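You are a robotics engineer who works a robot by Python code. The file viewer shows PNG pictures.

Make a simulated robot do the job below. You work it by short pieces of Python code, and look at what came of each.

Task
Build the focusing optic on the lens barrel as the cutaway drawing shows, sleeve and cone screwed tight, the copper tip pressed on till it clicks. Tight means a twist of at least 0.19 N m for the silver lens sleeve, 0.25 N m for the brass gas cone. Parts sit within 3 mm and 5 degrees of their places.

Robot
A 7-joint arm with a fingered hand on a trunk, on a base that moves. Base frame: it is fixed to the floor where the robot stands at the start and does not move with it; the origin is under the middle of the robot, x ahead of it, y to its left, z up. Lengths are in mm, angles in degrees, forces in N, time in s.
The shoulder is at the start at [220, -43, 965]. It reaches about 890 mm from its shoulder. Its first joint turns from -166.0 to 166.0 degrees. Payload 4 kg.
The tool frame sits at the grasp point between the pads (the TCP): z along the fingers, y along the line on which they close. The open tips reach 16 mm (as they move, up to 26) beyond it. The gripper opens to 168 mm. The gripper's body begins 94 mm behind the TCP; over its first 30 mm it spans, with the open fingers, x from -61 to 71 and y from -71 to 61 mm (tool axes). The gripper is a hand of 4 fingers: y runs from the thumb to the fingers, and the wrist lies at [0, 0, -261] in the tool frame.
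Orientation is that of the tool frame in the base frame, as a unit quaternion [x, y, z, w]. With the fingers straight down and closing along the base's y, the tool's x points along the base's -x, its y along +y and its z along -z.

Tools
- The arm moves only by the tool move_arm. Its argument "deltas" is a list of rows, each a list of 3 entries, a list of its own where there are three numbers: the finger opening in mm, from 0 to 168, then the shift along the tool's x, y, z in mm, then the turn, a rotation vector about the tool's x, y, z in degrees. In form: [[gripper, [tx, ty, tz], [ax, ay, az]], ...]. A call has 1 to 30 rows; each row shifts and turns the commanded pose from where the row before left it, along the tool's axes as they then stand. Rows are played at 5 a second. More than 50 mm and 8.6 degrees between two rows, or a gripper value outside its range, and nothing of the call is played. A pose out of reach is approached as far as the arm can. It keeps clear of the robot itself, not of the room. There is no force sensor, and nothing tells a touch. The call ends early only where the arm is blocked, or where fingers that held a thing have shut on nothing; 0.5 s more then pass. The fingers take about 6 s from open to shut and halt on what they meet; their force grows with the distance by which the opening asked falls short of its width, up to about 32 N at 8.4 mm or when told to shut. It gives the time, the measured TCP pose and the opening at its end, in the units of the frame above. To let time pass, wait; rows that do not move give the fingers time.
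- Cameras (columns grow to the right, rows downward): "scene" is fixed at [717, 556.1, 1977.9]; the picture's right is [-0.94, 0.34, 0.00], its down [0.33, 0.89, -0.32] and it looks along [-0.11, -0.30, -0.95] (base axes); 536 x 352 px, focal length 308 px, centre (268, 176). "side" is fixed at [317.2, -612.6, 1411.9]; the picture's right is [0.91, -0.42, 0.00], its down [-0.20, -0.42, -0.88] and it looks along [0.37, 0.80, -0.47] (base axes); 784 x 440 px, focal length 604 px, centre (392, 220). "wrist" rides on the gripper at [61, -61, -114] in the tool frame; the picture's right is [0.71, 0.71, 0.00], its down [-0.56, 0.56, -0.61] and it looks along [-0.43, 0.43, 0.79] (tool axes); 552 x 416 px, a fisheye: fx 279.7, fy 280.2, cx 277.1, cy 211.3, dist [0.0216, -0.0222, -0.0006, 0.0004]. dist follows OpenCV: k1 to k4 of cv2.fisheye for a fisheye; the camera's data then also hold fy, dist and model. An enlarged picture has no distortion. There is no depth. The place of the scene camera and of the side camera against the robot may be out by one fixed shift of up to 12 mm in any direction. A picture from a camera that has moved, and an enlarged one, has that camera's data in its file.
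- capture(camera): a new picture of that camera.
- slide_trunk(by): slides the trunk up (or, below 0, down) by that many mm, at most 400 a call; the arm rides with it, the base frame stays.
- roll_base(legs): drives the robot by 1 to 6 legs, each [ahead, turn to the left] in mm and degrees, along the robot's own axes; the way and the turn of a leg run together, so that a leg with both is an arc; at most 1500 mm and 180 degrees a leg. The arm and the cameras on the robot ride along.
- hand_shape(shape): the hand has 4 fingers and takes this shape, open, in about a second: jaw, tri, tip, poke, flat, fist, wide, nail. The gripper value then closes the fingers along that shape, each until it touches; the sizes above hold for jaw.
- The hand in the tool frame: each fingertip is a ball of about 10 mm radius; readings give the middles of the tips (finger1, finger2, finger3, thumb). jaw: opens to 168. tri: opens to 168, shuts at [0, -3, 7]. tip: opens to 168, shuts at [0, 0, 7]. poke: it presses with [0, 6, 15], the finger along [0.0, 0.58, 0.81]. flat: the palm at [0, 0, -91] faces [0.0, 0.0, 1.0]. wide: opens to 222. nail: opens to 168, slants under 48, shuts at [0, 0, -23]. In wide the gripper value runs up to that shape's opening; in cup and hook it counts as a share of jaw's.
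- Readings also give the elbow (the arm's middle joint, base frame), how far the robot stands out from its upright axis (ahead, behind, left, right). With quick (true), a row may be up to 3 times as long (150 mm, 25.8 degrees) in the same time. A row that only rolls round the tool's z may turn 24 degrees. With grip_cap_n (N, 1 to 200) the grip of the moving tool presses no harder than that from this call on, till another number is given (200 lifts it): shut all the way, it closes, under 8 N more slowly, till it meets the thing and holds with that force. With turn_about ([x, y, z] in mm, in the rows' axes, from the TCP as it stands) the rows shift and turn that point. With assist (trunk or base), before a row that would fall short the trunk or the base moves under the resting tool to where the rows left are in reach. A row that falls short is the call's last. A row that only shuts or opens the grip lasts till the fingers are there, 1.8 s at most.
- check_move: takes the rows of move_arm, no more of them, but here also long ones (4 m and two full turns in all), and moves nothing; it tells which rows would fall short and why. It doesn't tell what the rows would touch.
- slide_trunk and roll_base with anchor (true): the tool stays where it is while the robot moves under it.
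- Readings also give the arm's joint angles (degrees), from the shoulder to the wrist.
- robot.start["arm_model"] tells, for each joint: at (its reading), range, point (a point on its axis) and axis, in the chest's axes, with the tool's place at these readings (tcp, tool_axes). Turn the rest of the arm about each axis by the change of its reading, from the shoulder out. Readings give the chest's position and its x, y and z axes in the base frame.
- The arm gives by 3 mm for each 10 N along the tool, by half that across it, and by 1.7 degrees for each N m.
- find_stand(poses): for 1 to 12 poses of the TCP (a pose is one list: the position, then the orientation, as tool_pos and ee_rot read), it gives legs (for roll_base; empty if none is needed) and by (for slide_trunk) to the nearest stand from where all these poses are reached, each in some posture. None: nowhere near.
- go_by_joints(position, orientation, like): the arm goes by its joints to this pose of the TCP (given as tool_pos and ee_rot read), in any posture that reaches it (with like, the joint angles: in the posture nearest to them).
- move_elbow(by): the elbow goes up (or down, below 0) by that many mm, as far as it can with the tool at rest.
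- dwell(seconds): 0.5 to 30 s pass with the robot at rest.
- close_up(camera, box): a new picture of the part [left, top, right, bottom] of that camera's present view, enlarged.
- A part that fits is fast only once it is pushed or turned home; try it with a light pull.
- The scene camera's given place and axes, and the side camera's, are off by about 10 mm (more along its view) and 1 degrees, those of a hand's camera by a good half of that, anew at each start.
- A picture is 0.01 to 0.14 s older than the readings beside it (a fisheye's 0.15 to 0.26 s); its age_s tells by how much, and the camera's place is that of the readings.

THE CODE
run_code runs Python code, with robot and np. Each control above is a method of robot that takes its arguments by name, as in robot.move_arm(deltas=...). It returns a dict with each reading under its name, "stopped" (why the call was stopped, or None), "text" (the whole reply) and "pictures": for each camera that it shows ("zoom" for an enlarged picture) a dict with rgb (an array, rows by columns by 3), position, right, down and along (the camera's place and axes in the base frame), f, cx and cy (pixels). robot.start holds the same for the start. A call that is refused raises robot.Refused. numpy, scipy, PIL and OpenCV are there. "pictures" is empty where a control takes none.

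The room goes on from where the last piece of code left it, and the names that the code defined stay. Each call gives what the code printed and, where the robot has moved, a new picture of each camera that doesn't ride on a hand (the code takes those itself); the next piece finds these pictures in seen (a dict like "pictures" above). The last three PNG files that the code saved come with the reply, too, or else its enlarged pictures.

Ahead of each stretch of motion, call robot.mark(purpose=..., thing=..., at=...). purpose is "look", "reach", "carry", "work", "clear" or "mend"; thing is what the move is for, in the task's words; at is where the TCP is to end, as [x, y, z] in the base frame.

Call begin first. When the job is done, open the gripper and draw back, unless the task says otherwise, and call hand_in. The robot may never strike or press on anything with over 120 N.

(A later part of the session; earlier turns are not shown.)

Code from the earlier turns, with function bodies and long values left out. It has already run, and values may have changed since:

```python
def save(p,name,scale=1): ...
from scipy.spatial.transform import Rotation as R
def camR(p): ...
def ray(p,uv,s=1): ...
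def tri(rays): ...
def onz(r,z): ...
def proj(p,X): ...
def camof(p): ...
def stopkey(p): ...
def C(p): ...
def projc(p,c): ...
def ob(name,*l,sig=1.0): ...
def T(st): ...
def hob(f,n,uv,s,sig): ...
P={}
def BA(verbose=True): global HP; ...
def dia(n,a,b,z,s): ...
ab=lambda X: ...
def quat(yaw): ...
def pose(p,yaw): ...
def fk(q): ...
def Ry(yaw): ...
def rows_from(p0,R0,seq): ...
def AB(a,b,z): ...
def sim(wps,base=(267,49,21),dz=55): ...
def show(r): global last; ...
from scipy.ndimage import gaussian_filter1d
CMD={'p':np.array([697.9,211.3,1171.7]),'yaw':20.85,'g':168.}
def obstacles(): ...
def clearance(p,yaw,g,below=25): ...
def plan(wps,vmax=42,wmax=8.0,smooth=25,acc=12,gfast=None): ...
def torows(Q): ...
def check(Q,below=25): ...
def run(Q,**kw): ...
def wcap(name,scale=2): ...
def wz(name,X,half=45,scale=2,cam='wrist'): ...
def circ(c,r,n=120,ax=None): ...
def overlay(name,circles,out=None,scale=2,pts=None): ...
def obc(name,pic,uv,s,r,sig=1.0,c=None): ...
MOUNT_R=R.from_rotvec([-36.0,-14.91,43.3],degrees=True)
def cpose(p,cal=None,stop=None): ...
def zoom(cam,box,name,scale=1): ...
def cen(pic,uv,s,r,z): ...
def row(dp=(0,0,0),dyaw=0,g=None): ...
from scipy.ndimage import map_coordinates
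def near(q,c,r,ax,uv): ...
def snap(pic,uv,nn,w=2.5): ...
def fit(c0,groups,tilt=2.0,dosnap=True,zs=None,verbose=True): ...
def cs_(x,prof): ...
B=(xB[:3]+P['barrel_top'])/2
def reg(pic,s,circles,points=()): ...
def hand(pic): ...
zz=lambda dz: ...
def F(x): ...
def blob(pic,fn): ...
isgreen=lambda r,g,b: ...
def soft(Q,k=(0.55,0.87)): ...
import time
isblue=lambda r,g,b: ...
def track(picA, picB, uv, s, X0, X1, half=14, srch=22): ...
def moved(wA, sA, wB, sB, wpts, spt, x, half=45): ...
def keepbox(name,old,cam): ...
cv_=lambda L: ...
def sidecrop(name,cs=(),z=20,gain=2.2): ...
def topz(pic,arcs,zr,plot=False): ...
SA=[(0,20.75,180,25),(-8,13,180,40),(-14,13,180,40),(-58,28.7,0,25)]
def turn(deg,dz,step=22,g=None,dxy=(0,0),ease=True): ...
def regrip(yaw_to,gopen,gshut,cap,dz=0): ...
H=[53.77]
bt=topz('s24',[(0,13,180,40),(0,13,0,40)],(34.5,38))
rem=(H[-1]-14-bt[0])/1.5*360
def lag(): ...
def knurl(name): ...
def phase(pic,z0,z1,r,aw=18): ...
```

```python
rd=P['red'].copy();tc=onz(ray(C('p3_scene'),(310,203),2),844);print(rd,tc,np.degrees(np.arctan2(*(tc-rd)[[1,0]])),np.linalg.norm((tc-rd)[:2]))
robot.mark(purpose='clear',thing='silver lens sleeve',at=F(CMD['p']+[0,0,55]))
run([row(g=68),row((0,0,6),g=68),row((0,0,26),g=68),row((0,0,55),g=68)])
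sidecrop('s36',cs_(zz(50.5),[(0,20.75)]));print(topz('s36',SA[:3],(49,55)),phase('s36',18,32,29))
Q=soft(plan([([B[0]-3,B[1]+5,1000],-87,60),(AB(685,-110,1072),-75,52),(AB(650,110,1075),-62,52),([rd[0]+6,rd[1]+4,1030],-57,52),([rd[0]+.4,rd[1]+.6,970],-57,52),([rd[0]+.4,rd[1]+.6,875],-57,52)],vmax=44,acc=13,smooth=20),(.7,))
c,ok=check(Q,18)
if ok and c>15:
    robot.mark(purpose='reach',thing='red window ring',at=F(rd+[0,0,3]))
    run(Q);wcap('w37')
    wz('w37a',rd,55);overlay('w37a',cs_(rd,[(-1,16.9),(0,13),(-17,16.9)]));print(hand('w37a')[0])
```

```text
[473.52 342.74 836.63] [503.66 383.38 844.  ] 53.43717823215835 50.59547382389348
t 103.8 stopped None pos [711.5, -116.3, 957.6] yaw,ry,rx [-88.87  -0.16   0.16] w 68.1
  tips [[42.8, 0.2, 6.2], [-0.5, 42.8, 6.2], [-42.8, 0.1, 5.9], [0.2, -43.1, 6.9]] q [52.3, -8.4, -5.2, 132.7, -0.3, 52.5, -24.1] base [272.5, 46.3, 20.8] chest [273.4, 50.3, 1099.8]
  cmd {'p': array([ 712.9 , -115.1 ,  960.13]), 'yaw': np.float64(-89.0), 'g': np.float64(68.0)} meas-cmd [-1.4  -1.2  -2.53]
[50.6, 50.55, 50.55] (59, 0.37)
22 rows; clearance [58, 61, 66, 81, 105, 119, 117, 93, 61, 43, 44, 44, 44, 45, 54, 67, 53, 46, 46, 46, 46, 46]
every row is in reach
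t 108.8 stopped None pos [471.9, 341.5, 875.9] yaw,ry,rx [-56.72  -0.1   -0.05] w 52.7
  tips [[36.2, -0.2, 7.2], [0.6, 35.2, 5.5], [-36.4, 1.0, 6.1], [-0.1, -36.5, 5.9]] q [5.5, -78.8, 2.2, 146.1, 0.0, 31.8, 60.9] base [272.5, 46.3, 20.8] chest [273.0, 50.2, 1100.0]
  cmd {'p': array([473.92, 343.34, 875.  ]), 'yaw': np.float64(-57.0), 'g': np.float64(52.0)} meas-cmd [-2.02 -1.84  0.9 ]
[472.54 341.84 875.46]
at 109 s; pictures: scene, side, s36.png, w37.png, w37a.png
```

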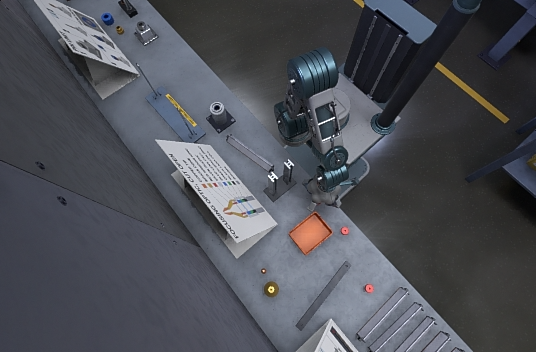

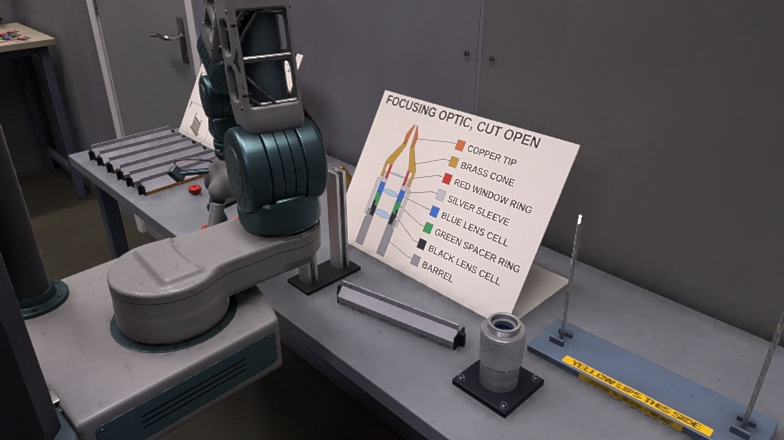

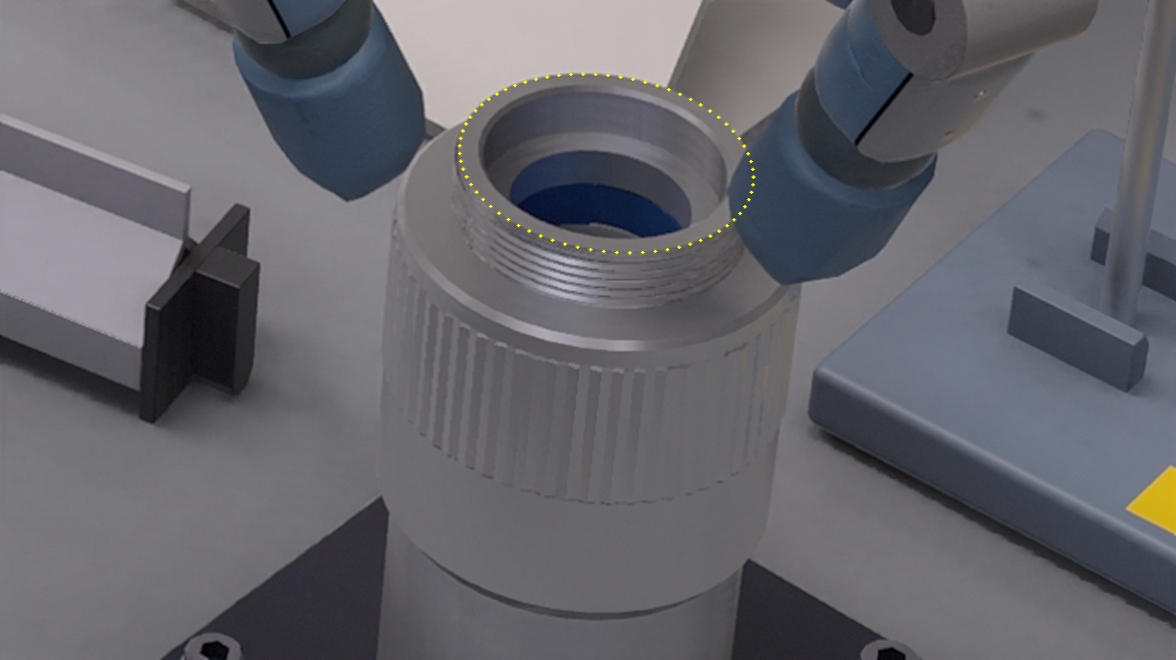

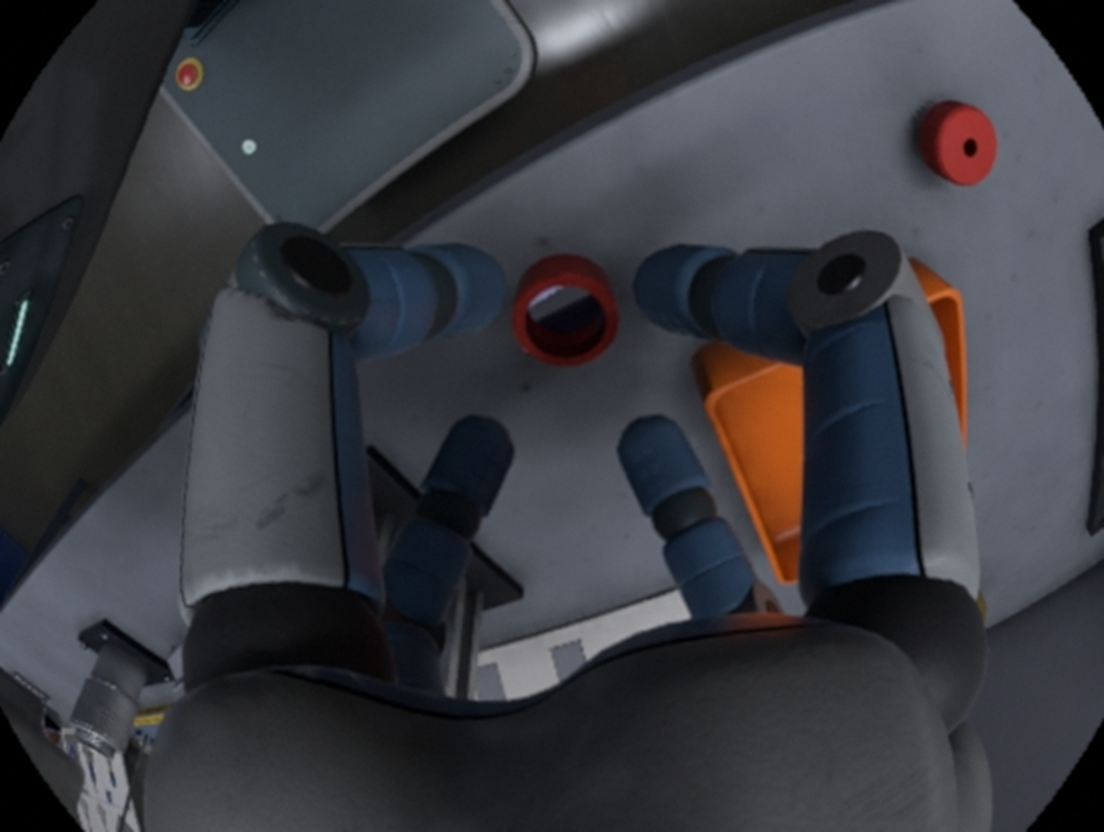

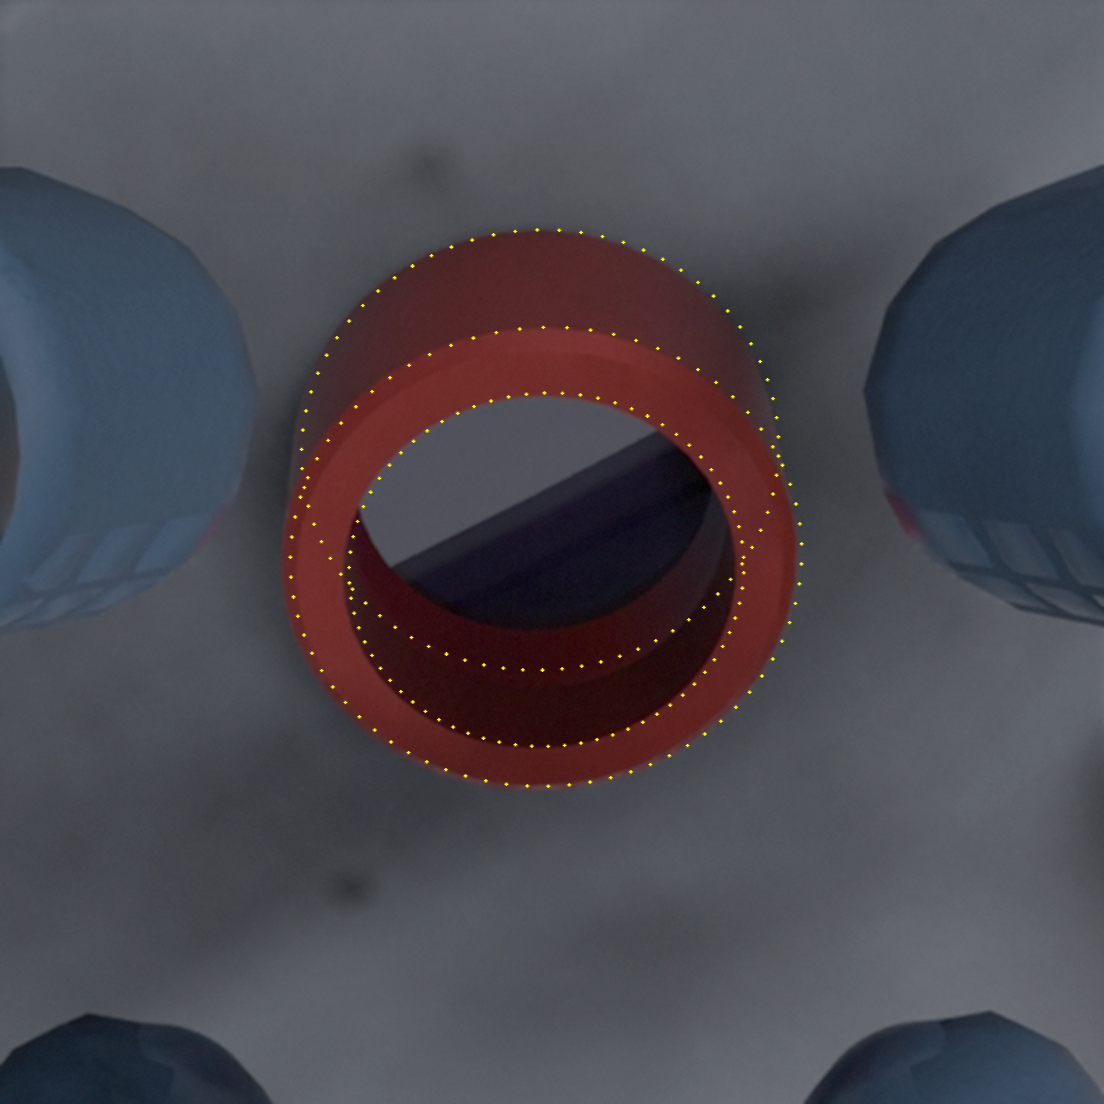

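```python
h,_=hand('w37a');c=cen('w37a',(540.5,571),2,13,836.6);print(c,h)
tg=np.r_[CMD['p'][:2]+(c[:2]-h[:2])*.6,839.7];print(tg)
Q=plan([([tg[0],tg[1],858],-80,50),(tg,-83,48)],vmax=14,acc=7,wmax=8,smooth=4)
c_,ok=check(Q,18)
assert ok
run(Q)
isred=lambda r,g,b:(r>1.5*g)&(r>1.5*b)&(g<1.35*b)&(r>20)
wz('w38a',rd,70);m,stt=blob('w38a',isred);h=hand('w38a')[0];e=proj(C('w38a'),circ(h-[0,0,2.7],16.9));off=np.array([stt[0]+stt[2]/2-(e[:,0].max()+e[:,0].min())/2,stt[1]+stt[3]-e[:,1].max()]);print(off,h,stt,np.ptp(e[:,0]))
overlay('w38a',cs_(h-[0,0,2.7],[(-1,16.9),(0,13)]),scale=1.5)
if np.abs(off).max()<14:
    run([row(g=22)],grip_cap_n=12)
    wz('w39a',rd,70);overlay('w39a',cs_(h-[0,0,2.7],[(-1,16.9),(0,13),(-17,16.9)]),scale=1.5)
```

```text
[473.56 342.33 836.6 ] [472.54 341.84 875.46]
[474.53 343.63 839.7 ]
6 rows; clearance [46, 46, 46, 46, 46, 46]
every row is in reach
t 110.4 stopped None pos [473.9, 344.2, 838.2] yaw,ry,rx [-82.78  -0.08   0.09] w 47.6
  tips [[32.5, 0.9, 5.9], [-0.3, 32.9, 7.4], [-33.1, 0.5, 6.5], [-0.2, -32.8, 7.6]] q [15.5, -89.4, 14.9, 139.8, 0.1, 25.2, 87.4] base [272.5, 46.3, 20.8] chest [273.0, 50.3, 1099.1]
  cmd {'p': array([474.53, 343.63, 839.7 ]), 'yaw': np.float64(-83.0), 'g': np.float64(48.0)} meas-cmd [-0.63  0.57 -1.5 ]
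[ 1.16 -5.34] [474.03 343.79 838.64] [  161   109   245   256 38457] 243.56688290786127
t 111.5 stopped None pos [473.9, 344.0, 838.2] yaw,ry,rx [-82.71  -0.08   0.09] w 31.7
  tips [[22.7, -0.5, 6.2], [0.1, 24.1, 6.0], [-24.5, 0.5, 5.0], [-0.1, -23.6, 5.7]] q [15.6, -89.4, 14.9, 139.9, 0.1, 25.1, 87.3] base [272.5, 46.3, 20.8] chest [273.0, 50.3, 1099.0]
  cmd {'p': array([474.53, 343.63, 839.7 ]), 'yaw': np.float64(-83.0), 'g': np.float64(22.0)} meas-cmd [-0.63  0.37 -1.5 ]
at 112 s; pictures: scene, side, w38a.png, w39a.png
```

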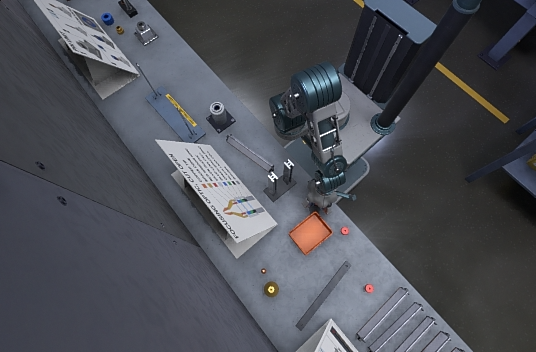

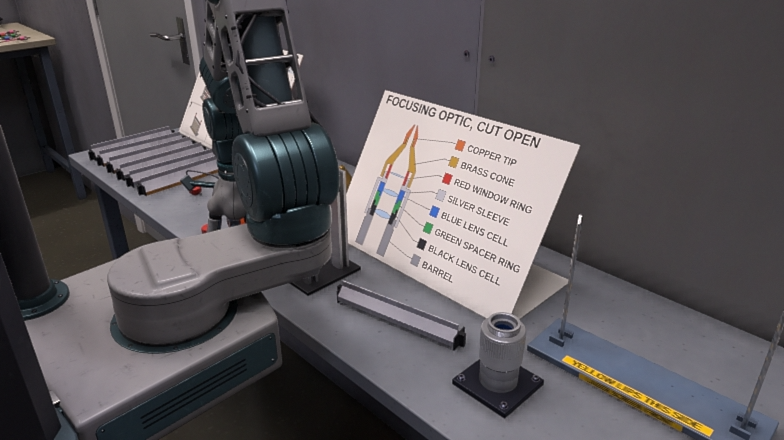

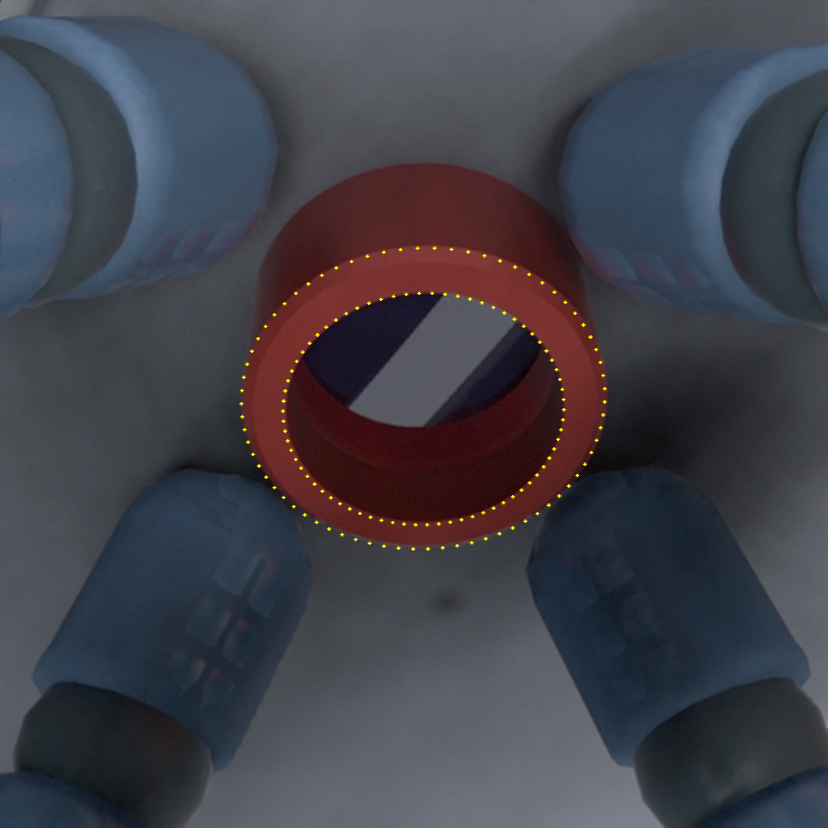

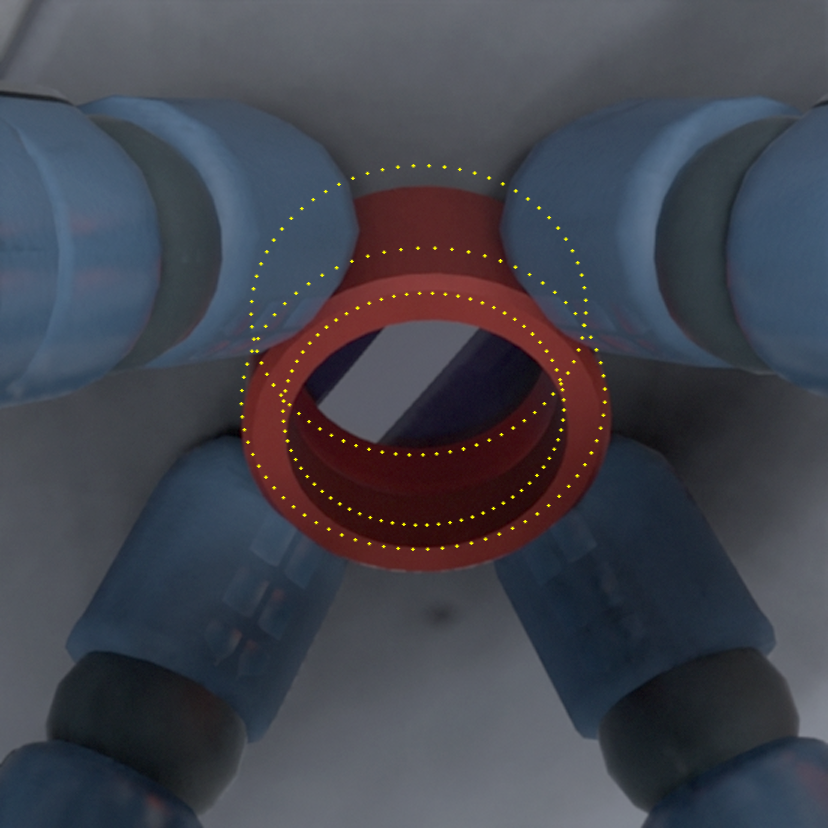

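```python
Q=soft(plan([(CMD['p']+[0,0,130],-83,22),([rd[0]+6,rd[1]+4,1035],-83,22),(AB(650,110,1078),-83,22),(AB(685,-110,1075),-83,22),([713.4,-115.5,1015],-83,22),([713.4,-115.5,951],-83,22)],vmax=44,acc=11,smooth=20),(0.7,))
c,ok=check(Q)
if ok and c>15:
    robot.mark(purpose='carry',thing='red window ring',at=F(zz(62)))
    run(Q);time.sleep(.3)
    wz('w40a',zz(45),90);wz('s40',zz(50),65,1.5,'side');h=hand('w40a')[0];print(h)
```

```text
24 rows; clearance [46, 46, 46, 46, 57, 76, 70, 55, 43, 40, 40, 41, 67, 103, 130, 132, 114, 90, 74, 65, 58, 57, 57, 57]
every row is in reach
t 116.7 stopped None pos [711.0, -115.6, 950.4] yaw,ry,rx [-82.71  -0.08   0.09] w 31.9
  tips [[22.7, -0.5, 6.2], [0.1, 24.1, 6.0], [-24.5, 0.5, 5.0], [-0.1, -23.6, 5.7]] q [80.6, -51.2, 3.8, 124.0, -0.3, 52.1, -15.6] base [272.5, 46.3, 20.8] chest [273.0, 50.1, 1099.1]
  cmd {'p': array([ 713.4, -115.5,  951. ]), 'yaw': np.float64(-83.0), 'g': np.float64(22.0)} meas-cmd [-2.4 -0.1 -0.6]
[ 711.17 -116.46  950.88]
at 117 s; pictures: scene, side, w40a.png, s40.png
```

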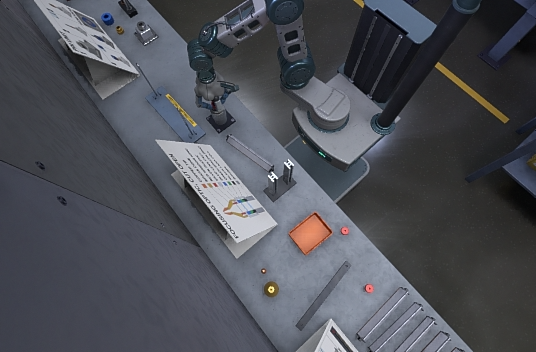

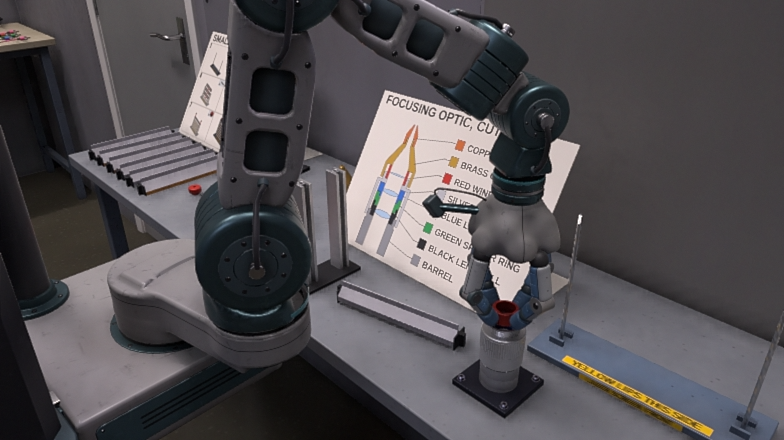

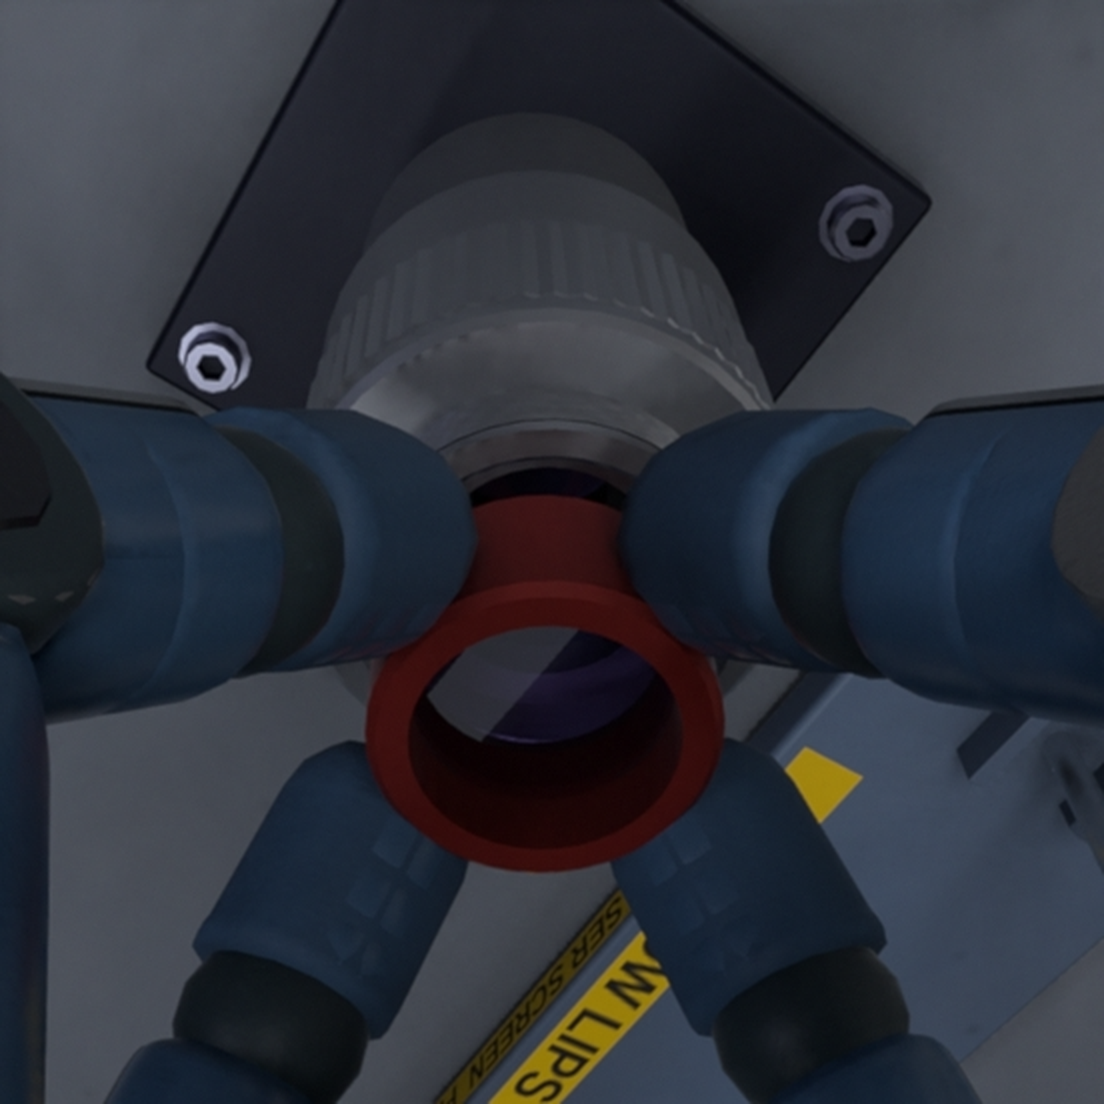

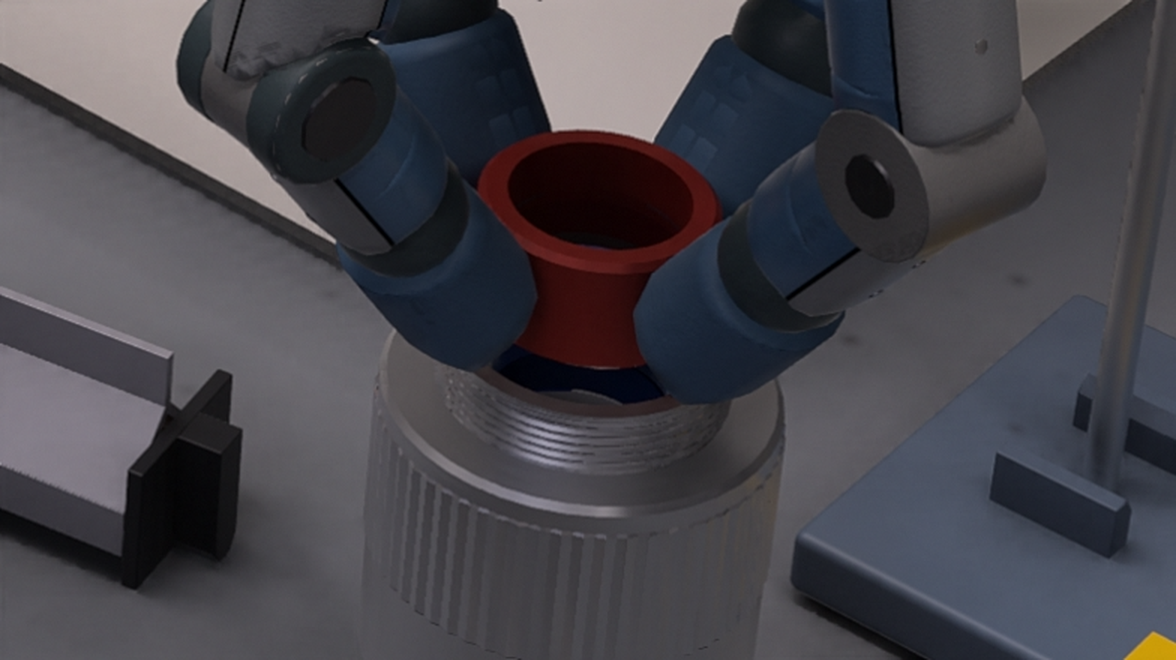

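```python
reg('w40a',2,[(zz(-7.5),28.7,[(532,170),(460,184),(610,185),(390,227),(675,222)]),(zz(-47),26,[(527,112),(460,128),(600,130)])],[(P['boltB'],(210,367)),(P['boltD'],(861,230)),(P['yel_c4'],(863,777)),(P['yel_c3'],(806,746))])
h=hand('w40a')[0];print(h)
G=[('w40a',2,0,13,[(408,738),(683,735),(545,849),(548,626),(450,818),(640,817)]),('w40a',2,-16.8,16.9,[(547,494),(490,503),(605,505)]),('w40a',2,-1.2,16.9,[(365,725),(725,720)]),
   ('s40',1.5,0,13,[(508,187),(692,206),(590,142),(610,250),(545,232),(660,160)]),('s40',1.5,-16.8,16.9,[(605,367),(560,361),(525,349)]),('s40',1.5,-1.2,16.9,[(478,186),(722,212)])]
for t in (.01,2): x=fit(h-[0,0,1],G,tilt=t);o=cs_(x,[(-17,1)])[0][0]-B;print(o)
xn=fit(zz(50.5),[('s36',1.5,-8,13,[(511,195),(691,215),(595,151),(545,161),(650,166)]),('s36',1.5,-14,13,[(595,184),(550,192),(640,195)]),('s36',1.5,0,20.75,[(595,74),(530,85),(670,92)]),('w40a',2,-11,28.7,[(545,307),(460,321),(630,324),(370,379),(715,385)])],tilt=.01);print(xn[:3]-B)
```

```text
reg [-0.12  0.51 -0.19 -0.   -0.04  0.  ] [-0.3 -0.2 -0.1 -0.1 -0.1  0.4  0.6  0.3 -0.4  0.3  0.7  0.1  0.4 -0.8 -1.   0.7 -0.2  0.9 -0.3 -0.  -0.4  0. ]
[ 711.26 -116.82  951.35]
fit [ 712.23 -117.09  950.45   -0.      0.  ] sd [0.08 0.07 0.16 0.01 0.01] res [ 0.5 -0.  -1.6  2.7 -1.4 -1.4  0.1  0.1 -0.1 -0.1 -1.  -0.4  1.1  0.7  1.3  0.5  1.1 -2.8 -1.8 -2.  -1.4  0.1 -0.   0.   0. ]
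[-0.67 -0.77 57.37]
fit [ 712.22 -117.04  950.45   -0.83    0.18] sd [0.08 0.08 0.11 0.59 0.52] res [ 0.4  0.  -1.5  3.1 -1.2 -1.6  0.   0.1 -0.4 -0.1 -1.1 -0.2  1.   0.1  0.5  0.2  0.8 -3.1 -2.1 -2.1 -1.3 -0.  -0.2  0.1  0. ]
[-0.73 -0.97 57.37]
fit [ 712.68 -116.69  926.93   -0.      0.  ] sd [0.23 0.22 0.22 0.01 0.01] res [-0.3  1.2 -0.1 -0.2  0.3  0.2  0.   0.2 -0.4  0.3 -0.1 -0.   0.5 -0.5  1.4  5.  -0.   0.   0. ]
[-0.22 -0.36 50.85]
at 117 s; pictures: none, as the robot has not moved
```

```python
xr=x.copy()
run([row((0,.2,-2)),row((0,.3,-3.8))]);time.sleep(.3)
wz('w41a',zz(45),90,1);wz('s41',zz(50),65,1,'side')
d=moved('w40a','s40','w41a','s41',[(P['boltB'],(210,367)),(P['boltD'],(861,230))],(600,197),xr[:3],60);x2=xr[:3]+d;o=x2-xn[:3];print(o)
if np.linalg.norm(o[:2])<1.6:
    dx,dy=-o[0]*.6,-o[1]*.6;D=o[2]-10-.5
    run([row((dx,dy,-1.2)),row((dx,dy,-3.5)),row((dx,dy,-6.5)),row((dx,dy,-D))]);time.sleep(.3)
    wz('w42a',zz(45),90,1);sidecrop('s42',cs_(zz(60.5),[(0,13)]),50);print(topz('s42',[(0,13,180,40),(0,13,0,40)],(58,66)))
```

```text
t 117.5 stopped None pos [712.1, -117.2, 946.4] yaw,ry,rx [-82.71  -0.08   0.09] w 31.9
  tips [[22.7, -0.5, 6.2], [0.1, 24.1, 6.0], [-24.5, 0.5, 5.0], [-0.1, -23.6, 5.7]] q [80.5, -51.0, 4.5, 124.1, -0.3, 51.4, -15.7] base [272.5, 46.3, 20.8] chest [273.1, 50.1, 1099.1]
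  cmd {'p': array([ 713.4, -115.2,  947.2]), 'yaw': np.float64(-83.0), 'g': np.float64(22.0)} meas-cmd [-1.3 -2.  -0.8]
 w [207.82 359.45] 0.9760152
 w [871.53 220.09] 0.9800831
 s [606.33 220.45] 0.99702233
 moved [ 1.18 -0.51 -4.08] res [ 0.16  0.4   0.01  0.3   0.26 -0.07]
[ 0.72 -0.86 19.44]
t 118.9 stopped None pos [712.1, -115.8, 941.2] yaw,ry,rx [-82.71  -0.08   0.09] w 32.0
  tips [[22.7, -0.5, 6.2], [0.1, 24.1, 6.0], [-24.2, 0.1, 5.3], [-0.1, -23.6, 5.7]] q [80.3, -51.0, 5.3, 124.6, -0.2, 50.0, -15.6] base [272.5, 46.3, 20.8] chest [272.5, 50.3, 1099.2]
  cmd {'p': array([ 712.97, -114.68,  938.26]), 'yaw': np.float64(-83.0), 'g': np.float64(22.0)} meas-cmd [-0.87 -1.12  2.94]
[64.15, 64.5]
at 119 s; pictures: scene, side, s41.png, w42a.png, s42.png
```

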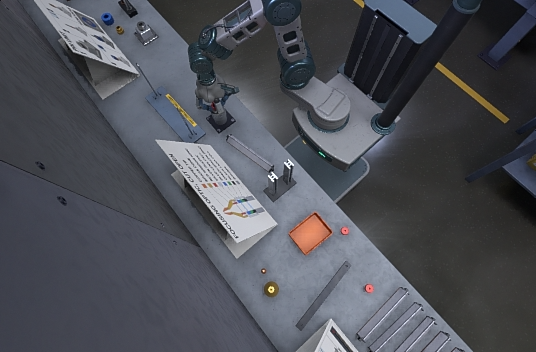

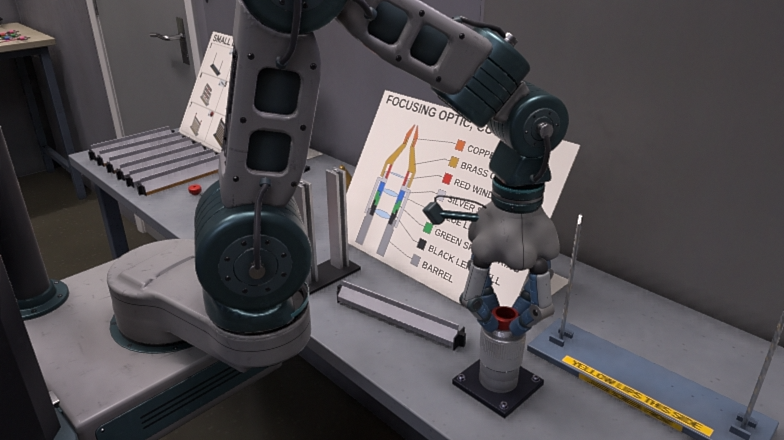

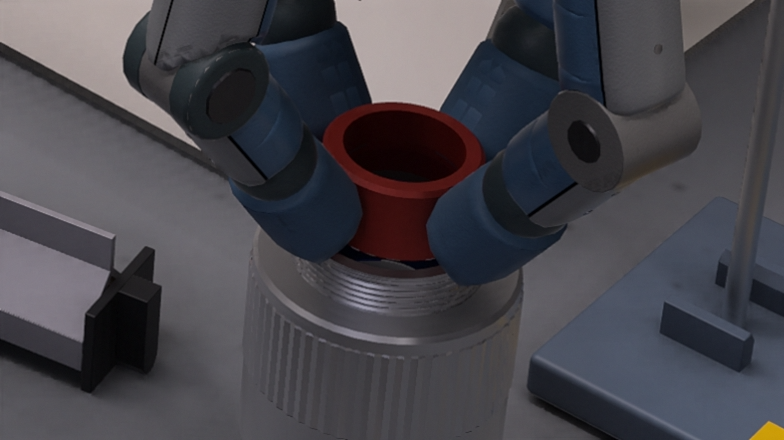

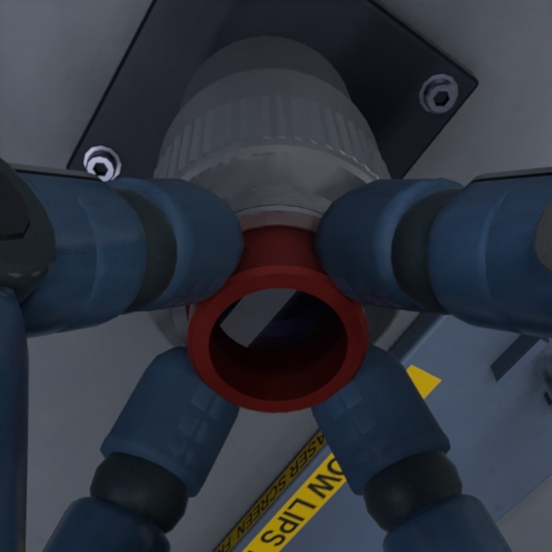

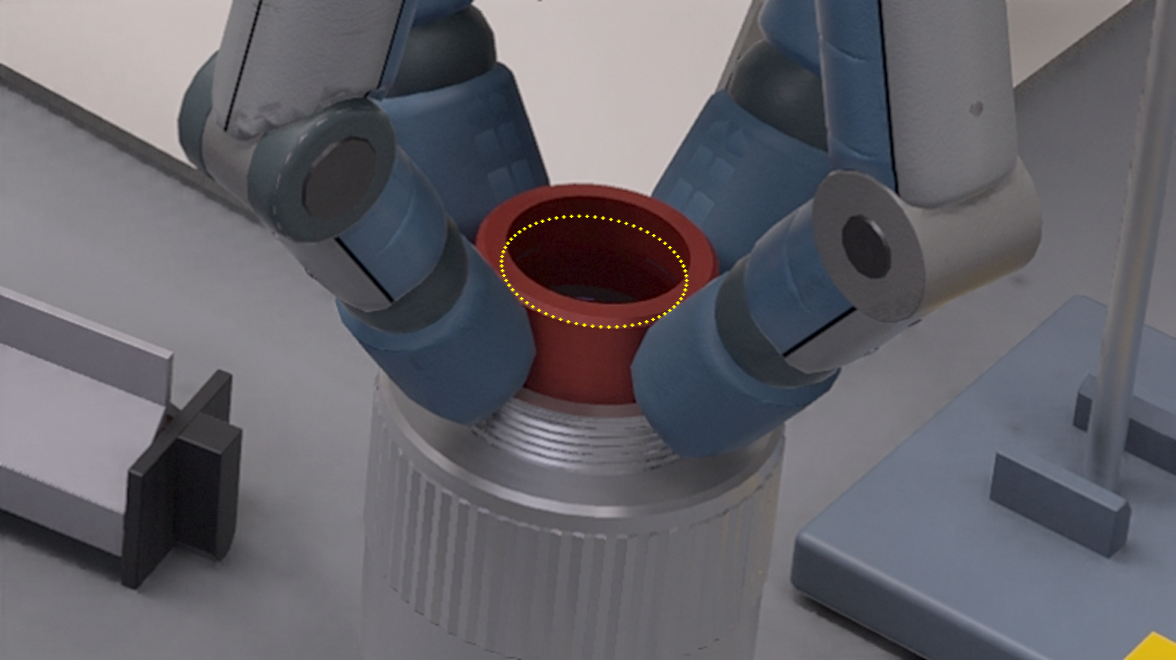

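```python
robot.mark(purpose='clear',thing='red window ring',at=F(CMD['p']+[0,0,45]))
run([row((0,0,2)),row((0,0,2),g=50),row((0,0,8),g=50),row((0,0,24),g=58),row((0,0,45),g=66)])
sidecrop('s43',cs_(zz(60.5),[(0,13)]),50);print(topz('s43',[(0,13,180,40),(0,13,0,40)],(58,66)))
co=P['cone'].copy();tp=P['tip'].copy();print(co,tp)
wz('c43',(co+tp)/2,45,1,'scene');overlay('c43',[(co,5.9),(co-[0,0,35],25.4),(tp,3),(tp-[0,0,13],9.5)],scale=1.5)
```

```text
t 121.0 stopped None pos [710.8, -116.9, 982.5] yaw,ry,rx [-82.71  -0.15   0.17] w 65.5
  tips [[43.1, -0.4, 6.8], [-0.3, 43.3, 7.0], [-41.8, -0.4, 7.0], [0.0, -43.0, 7.0]] q [79.9, -50.0, 0.1, 121.0, -0.3, 58.8, -16.1] base [272.5, 46.3, 20.8] chest [273.3, 50.0, 1099.1]
  cmd {'p': array([ 712.97, -114.68,  983.26]), 'yaw': np.float64(-83.0), 'g': np.float64(66.0)} meas-cmd [-2.17 -2.22 -0.76]
[62.75, 60.7]
[748.19 577.86 873.78] [752.51 512.49 843.81]
at 121 s; pictures: scene, side, s43.png, c43.png
```

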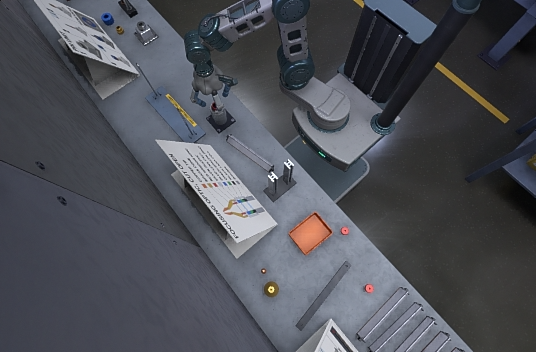

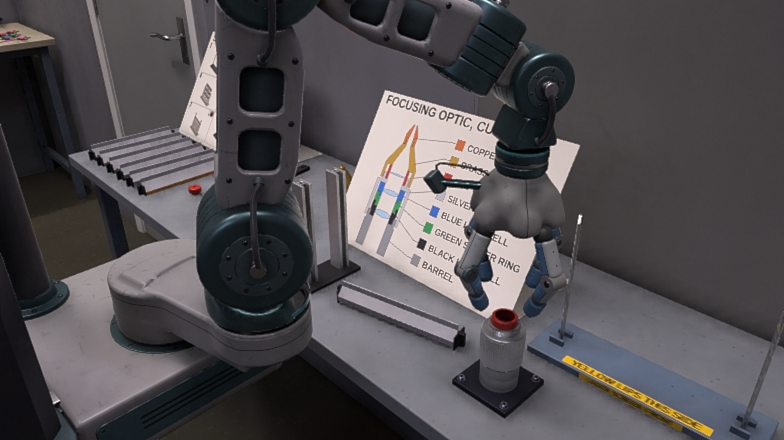

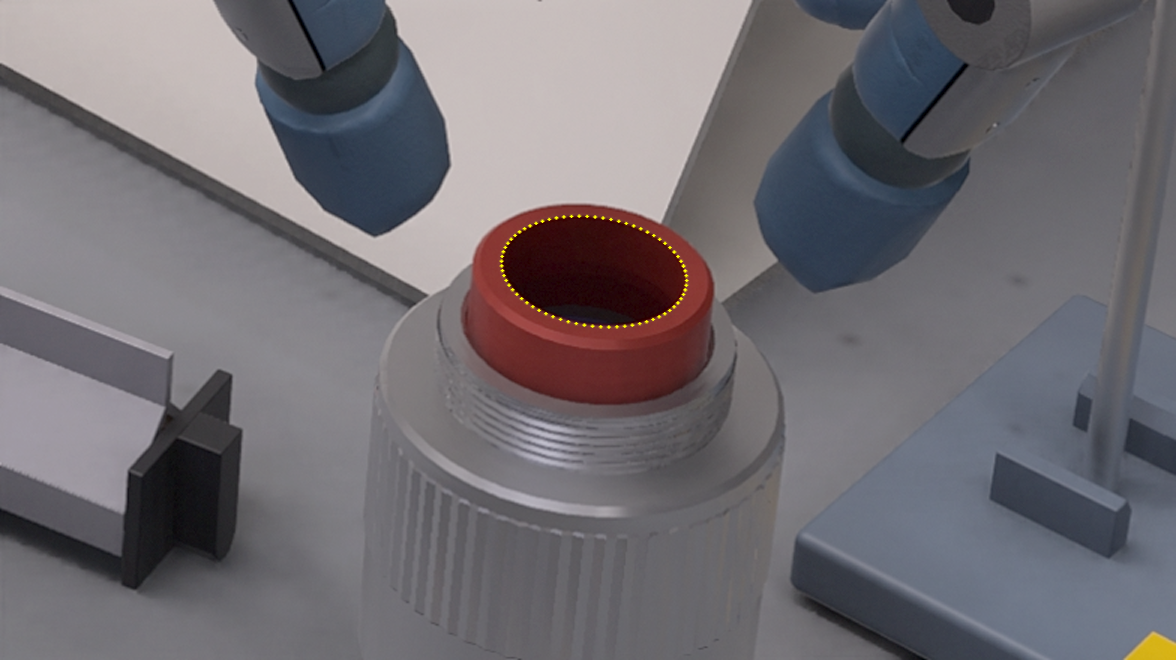

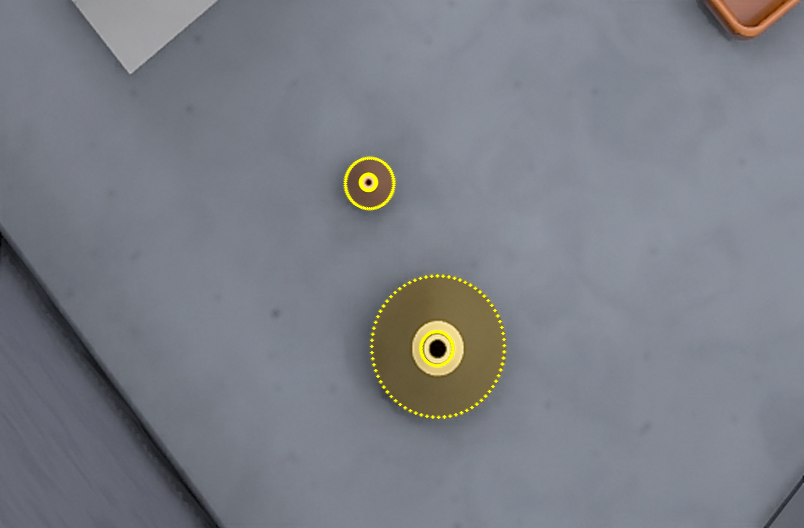

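```python
Q=soft(plan([([B[0]-5,B[1]+10,1020],-82,66),(AB(690,-110,1072),-68,66),(AB(705,170,1072),-52,68),(AB(800,285,1010),-43,68),([co[0]+.4,co[1]+.6,945],-41,68),([co[0]+.4,co[1]+.6,892],-41,68)],vmax=44,acc=13,smooth=22),(.7,))
c,ok=check(Q,18)
cp=[(0,3.5),(-8.2,9.5),(-34.9,25.4),(-56.1,25.4)];co[2]=874.6
if ok and c>15:
    robot.mark(purpose='reach',thing='brass gas cone',at=F([co[0],co[1],838]))
    run(Q);time.sleep(.3);wcap('w44',1.5)
    wz('w44a',co-[0,0,30],70);overlay('w44a',cs_(co,cp));print(hand('w44a')[0])
```

```text
24 rows; clearance [60, 64, 73, 90, 115, 113, 106, 71, 45, 42, 42, 42, 48, 77, 76, 71, 80, 83, 80, 83, 90, 94, 95, 95]
every row is in reach
t 126.2 stopped None pos [745.4, 578.7, 889.8] yaw,ry,rx [-40.86  -0.11  -0.04] w 66.9
  tips [[44.4, 0.0, 7.6], [-0.3, 43.3, 7.0], [-43.6, -0.2, 6.7], [-0.1, -45.0, 7.4]] q [-1.0, -37.7, 55.4, 55.1, 0.3, 69.5, 10.1] base [272.5, 46.3, 20.8] chest [273.0, 50.3, 1099.3]
  cmd {'p': array([748.59, 578.46, 892.  ]), 'yaw': np.float64(-41.0), 'g': np.float64(68.0)} meas-cmd [-3.19  0.24 -2.2 ]
[745.45 578.68 890.54]
at 126 s; pictures: scene, side, w44.png, w44a.png
```

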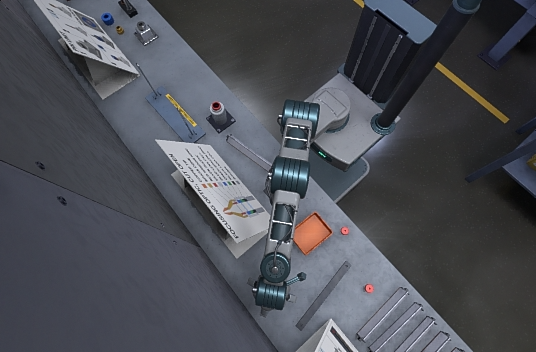

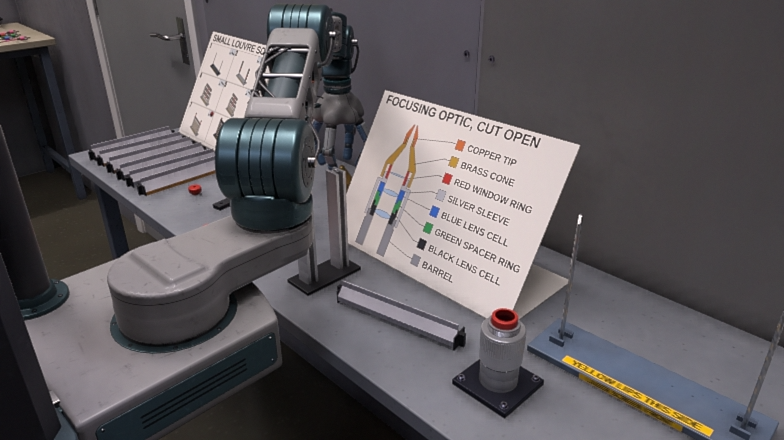

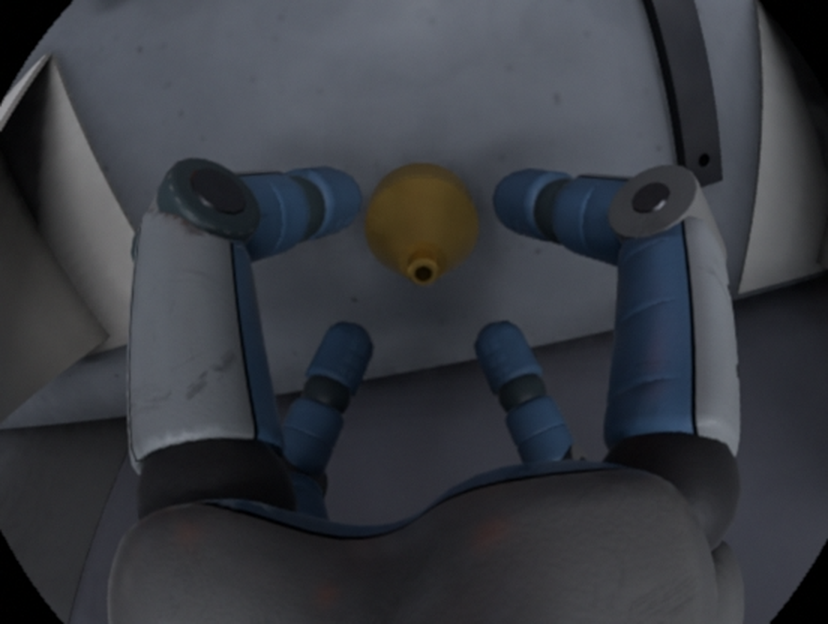

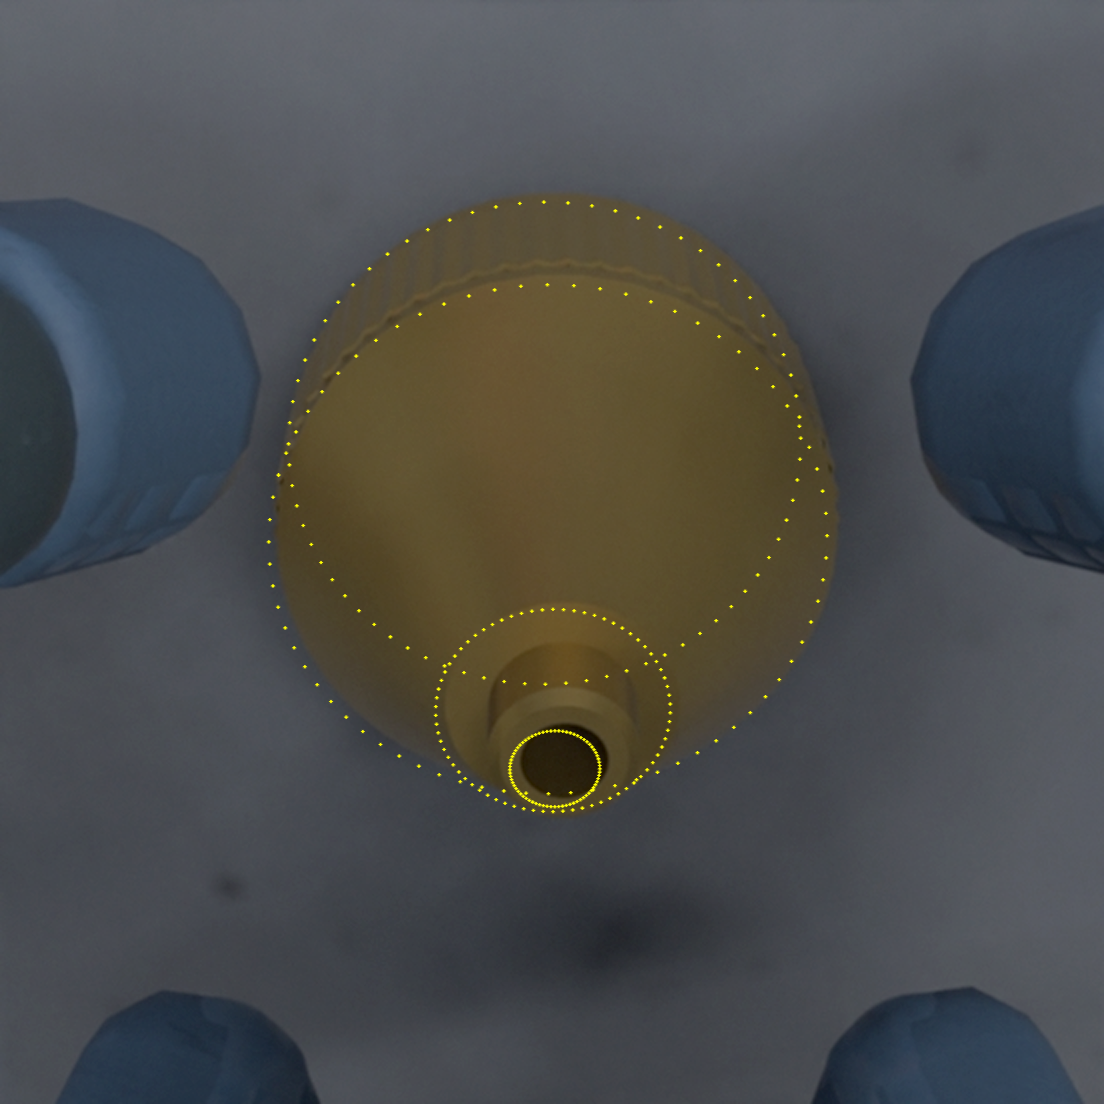

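```python
h,_=hand('w44a');c=cen('w44a',(564,760),2,3.5,874.6);print(c,h)
tg=np.r_[CMD['p'][:2]+(c[:2]-h[:2])*.5,839];print(tg)
run(plan([(tg,-41,65)],vmax=15,acc=7));time.sleep(.3)
h=np.array(last['tool_pos']);wz('w45a',h+[0,0,8],90);h=hand('w45a')[0];print(h);overlay('w45a',cs_(h+[0,0,36.6],cp),scale=1.5)
```

```text
[747.33 578.49 874.6 ] [745.45 578.68 890.54]
[749.53 578.36 839.  ]
t 127.8 stopped None pos [749.9, 579.6, 838.8] yaw,ry,rx [-40.86  -0.11  -0.04] w 65.2
  tips [[42.3, 0.6, 7.7], [0.0, 41.7, 7.0], [-41.7, 0.2, 7.2], [0.3, -42.8, 7.2]] q [0.2, -39.0, 61.7, 54.1, 0.3, 64.2, 10.2] base [272.5, 46.3, 20.8] chest [272.3, 50.9, 1099.1]
  cmd {'p': array([749.53, 578.36, 839.  ]), 'yaw': np.float64(-41.0), 'g': np.float64(65.0)} meas-cmd [ 0.37  1.24 -0.2 ]
[748.94 579.28 838.68]
at 128 s; pictures: scene, side, w45a.png
```

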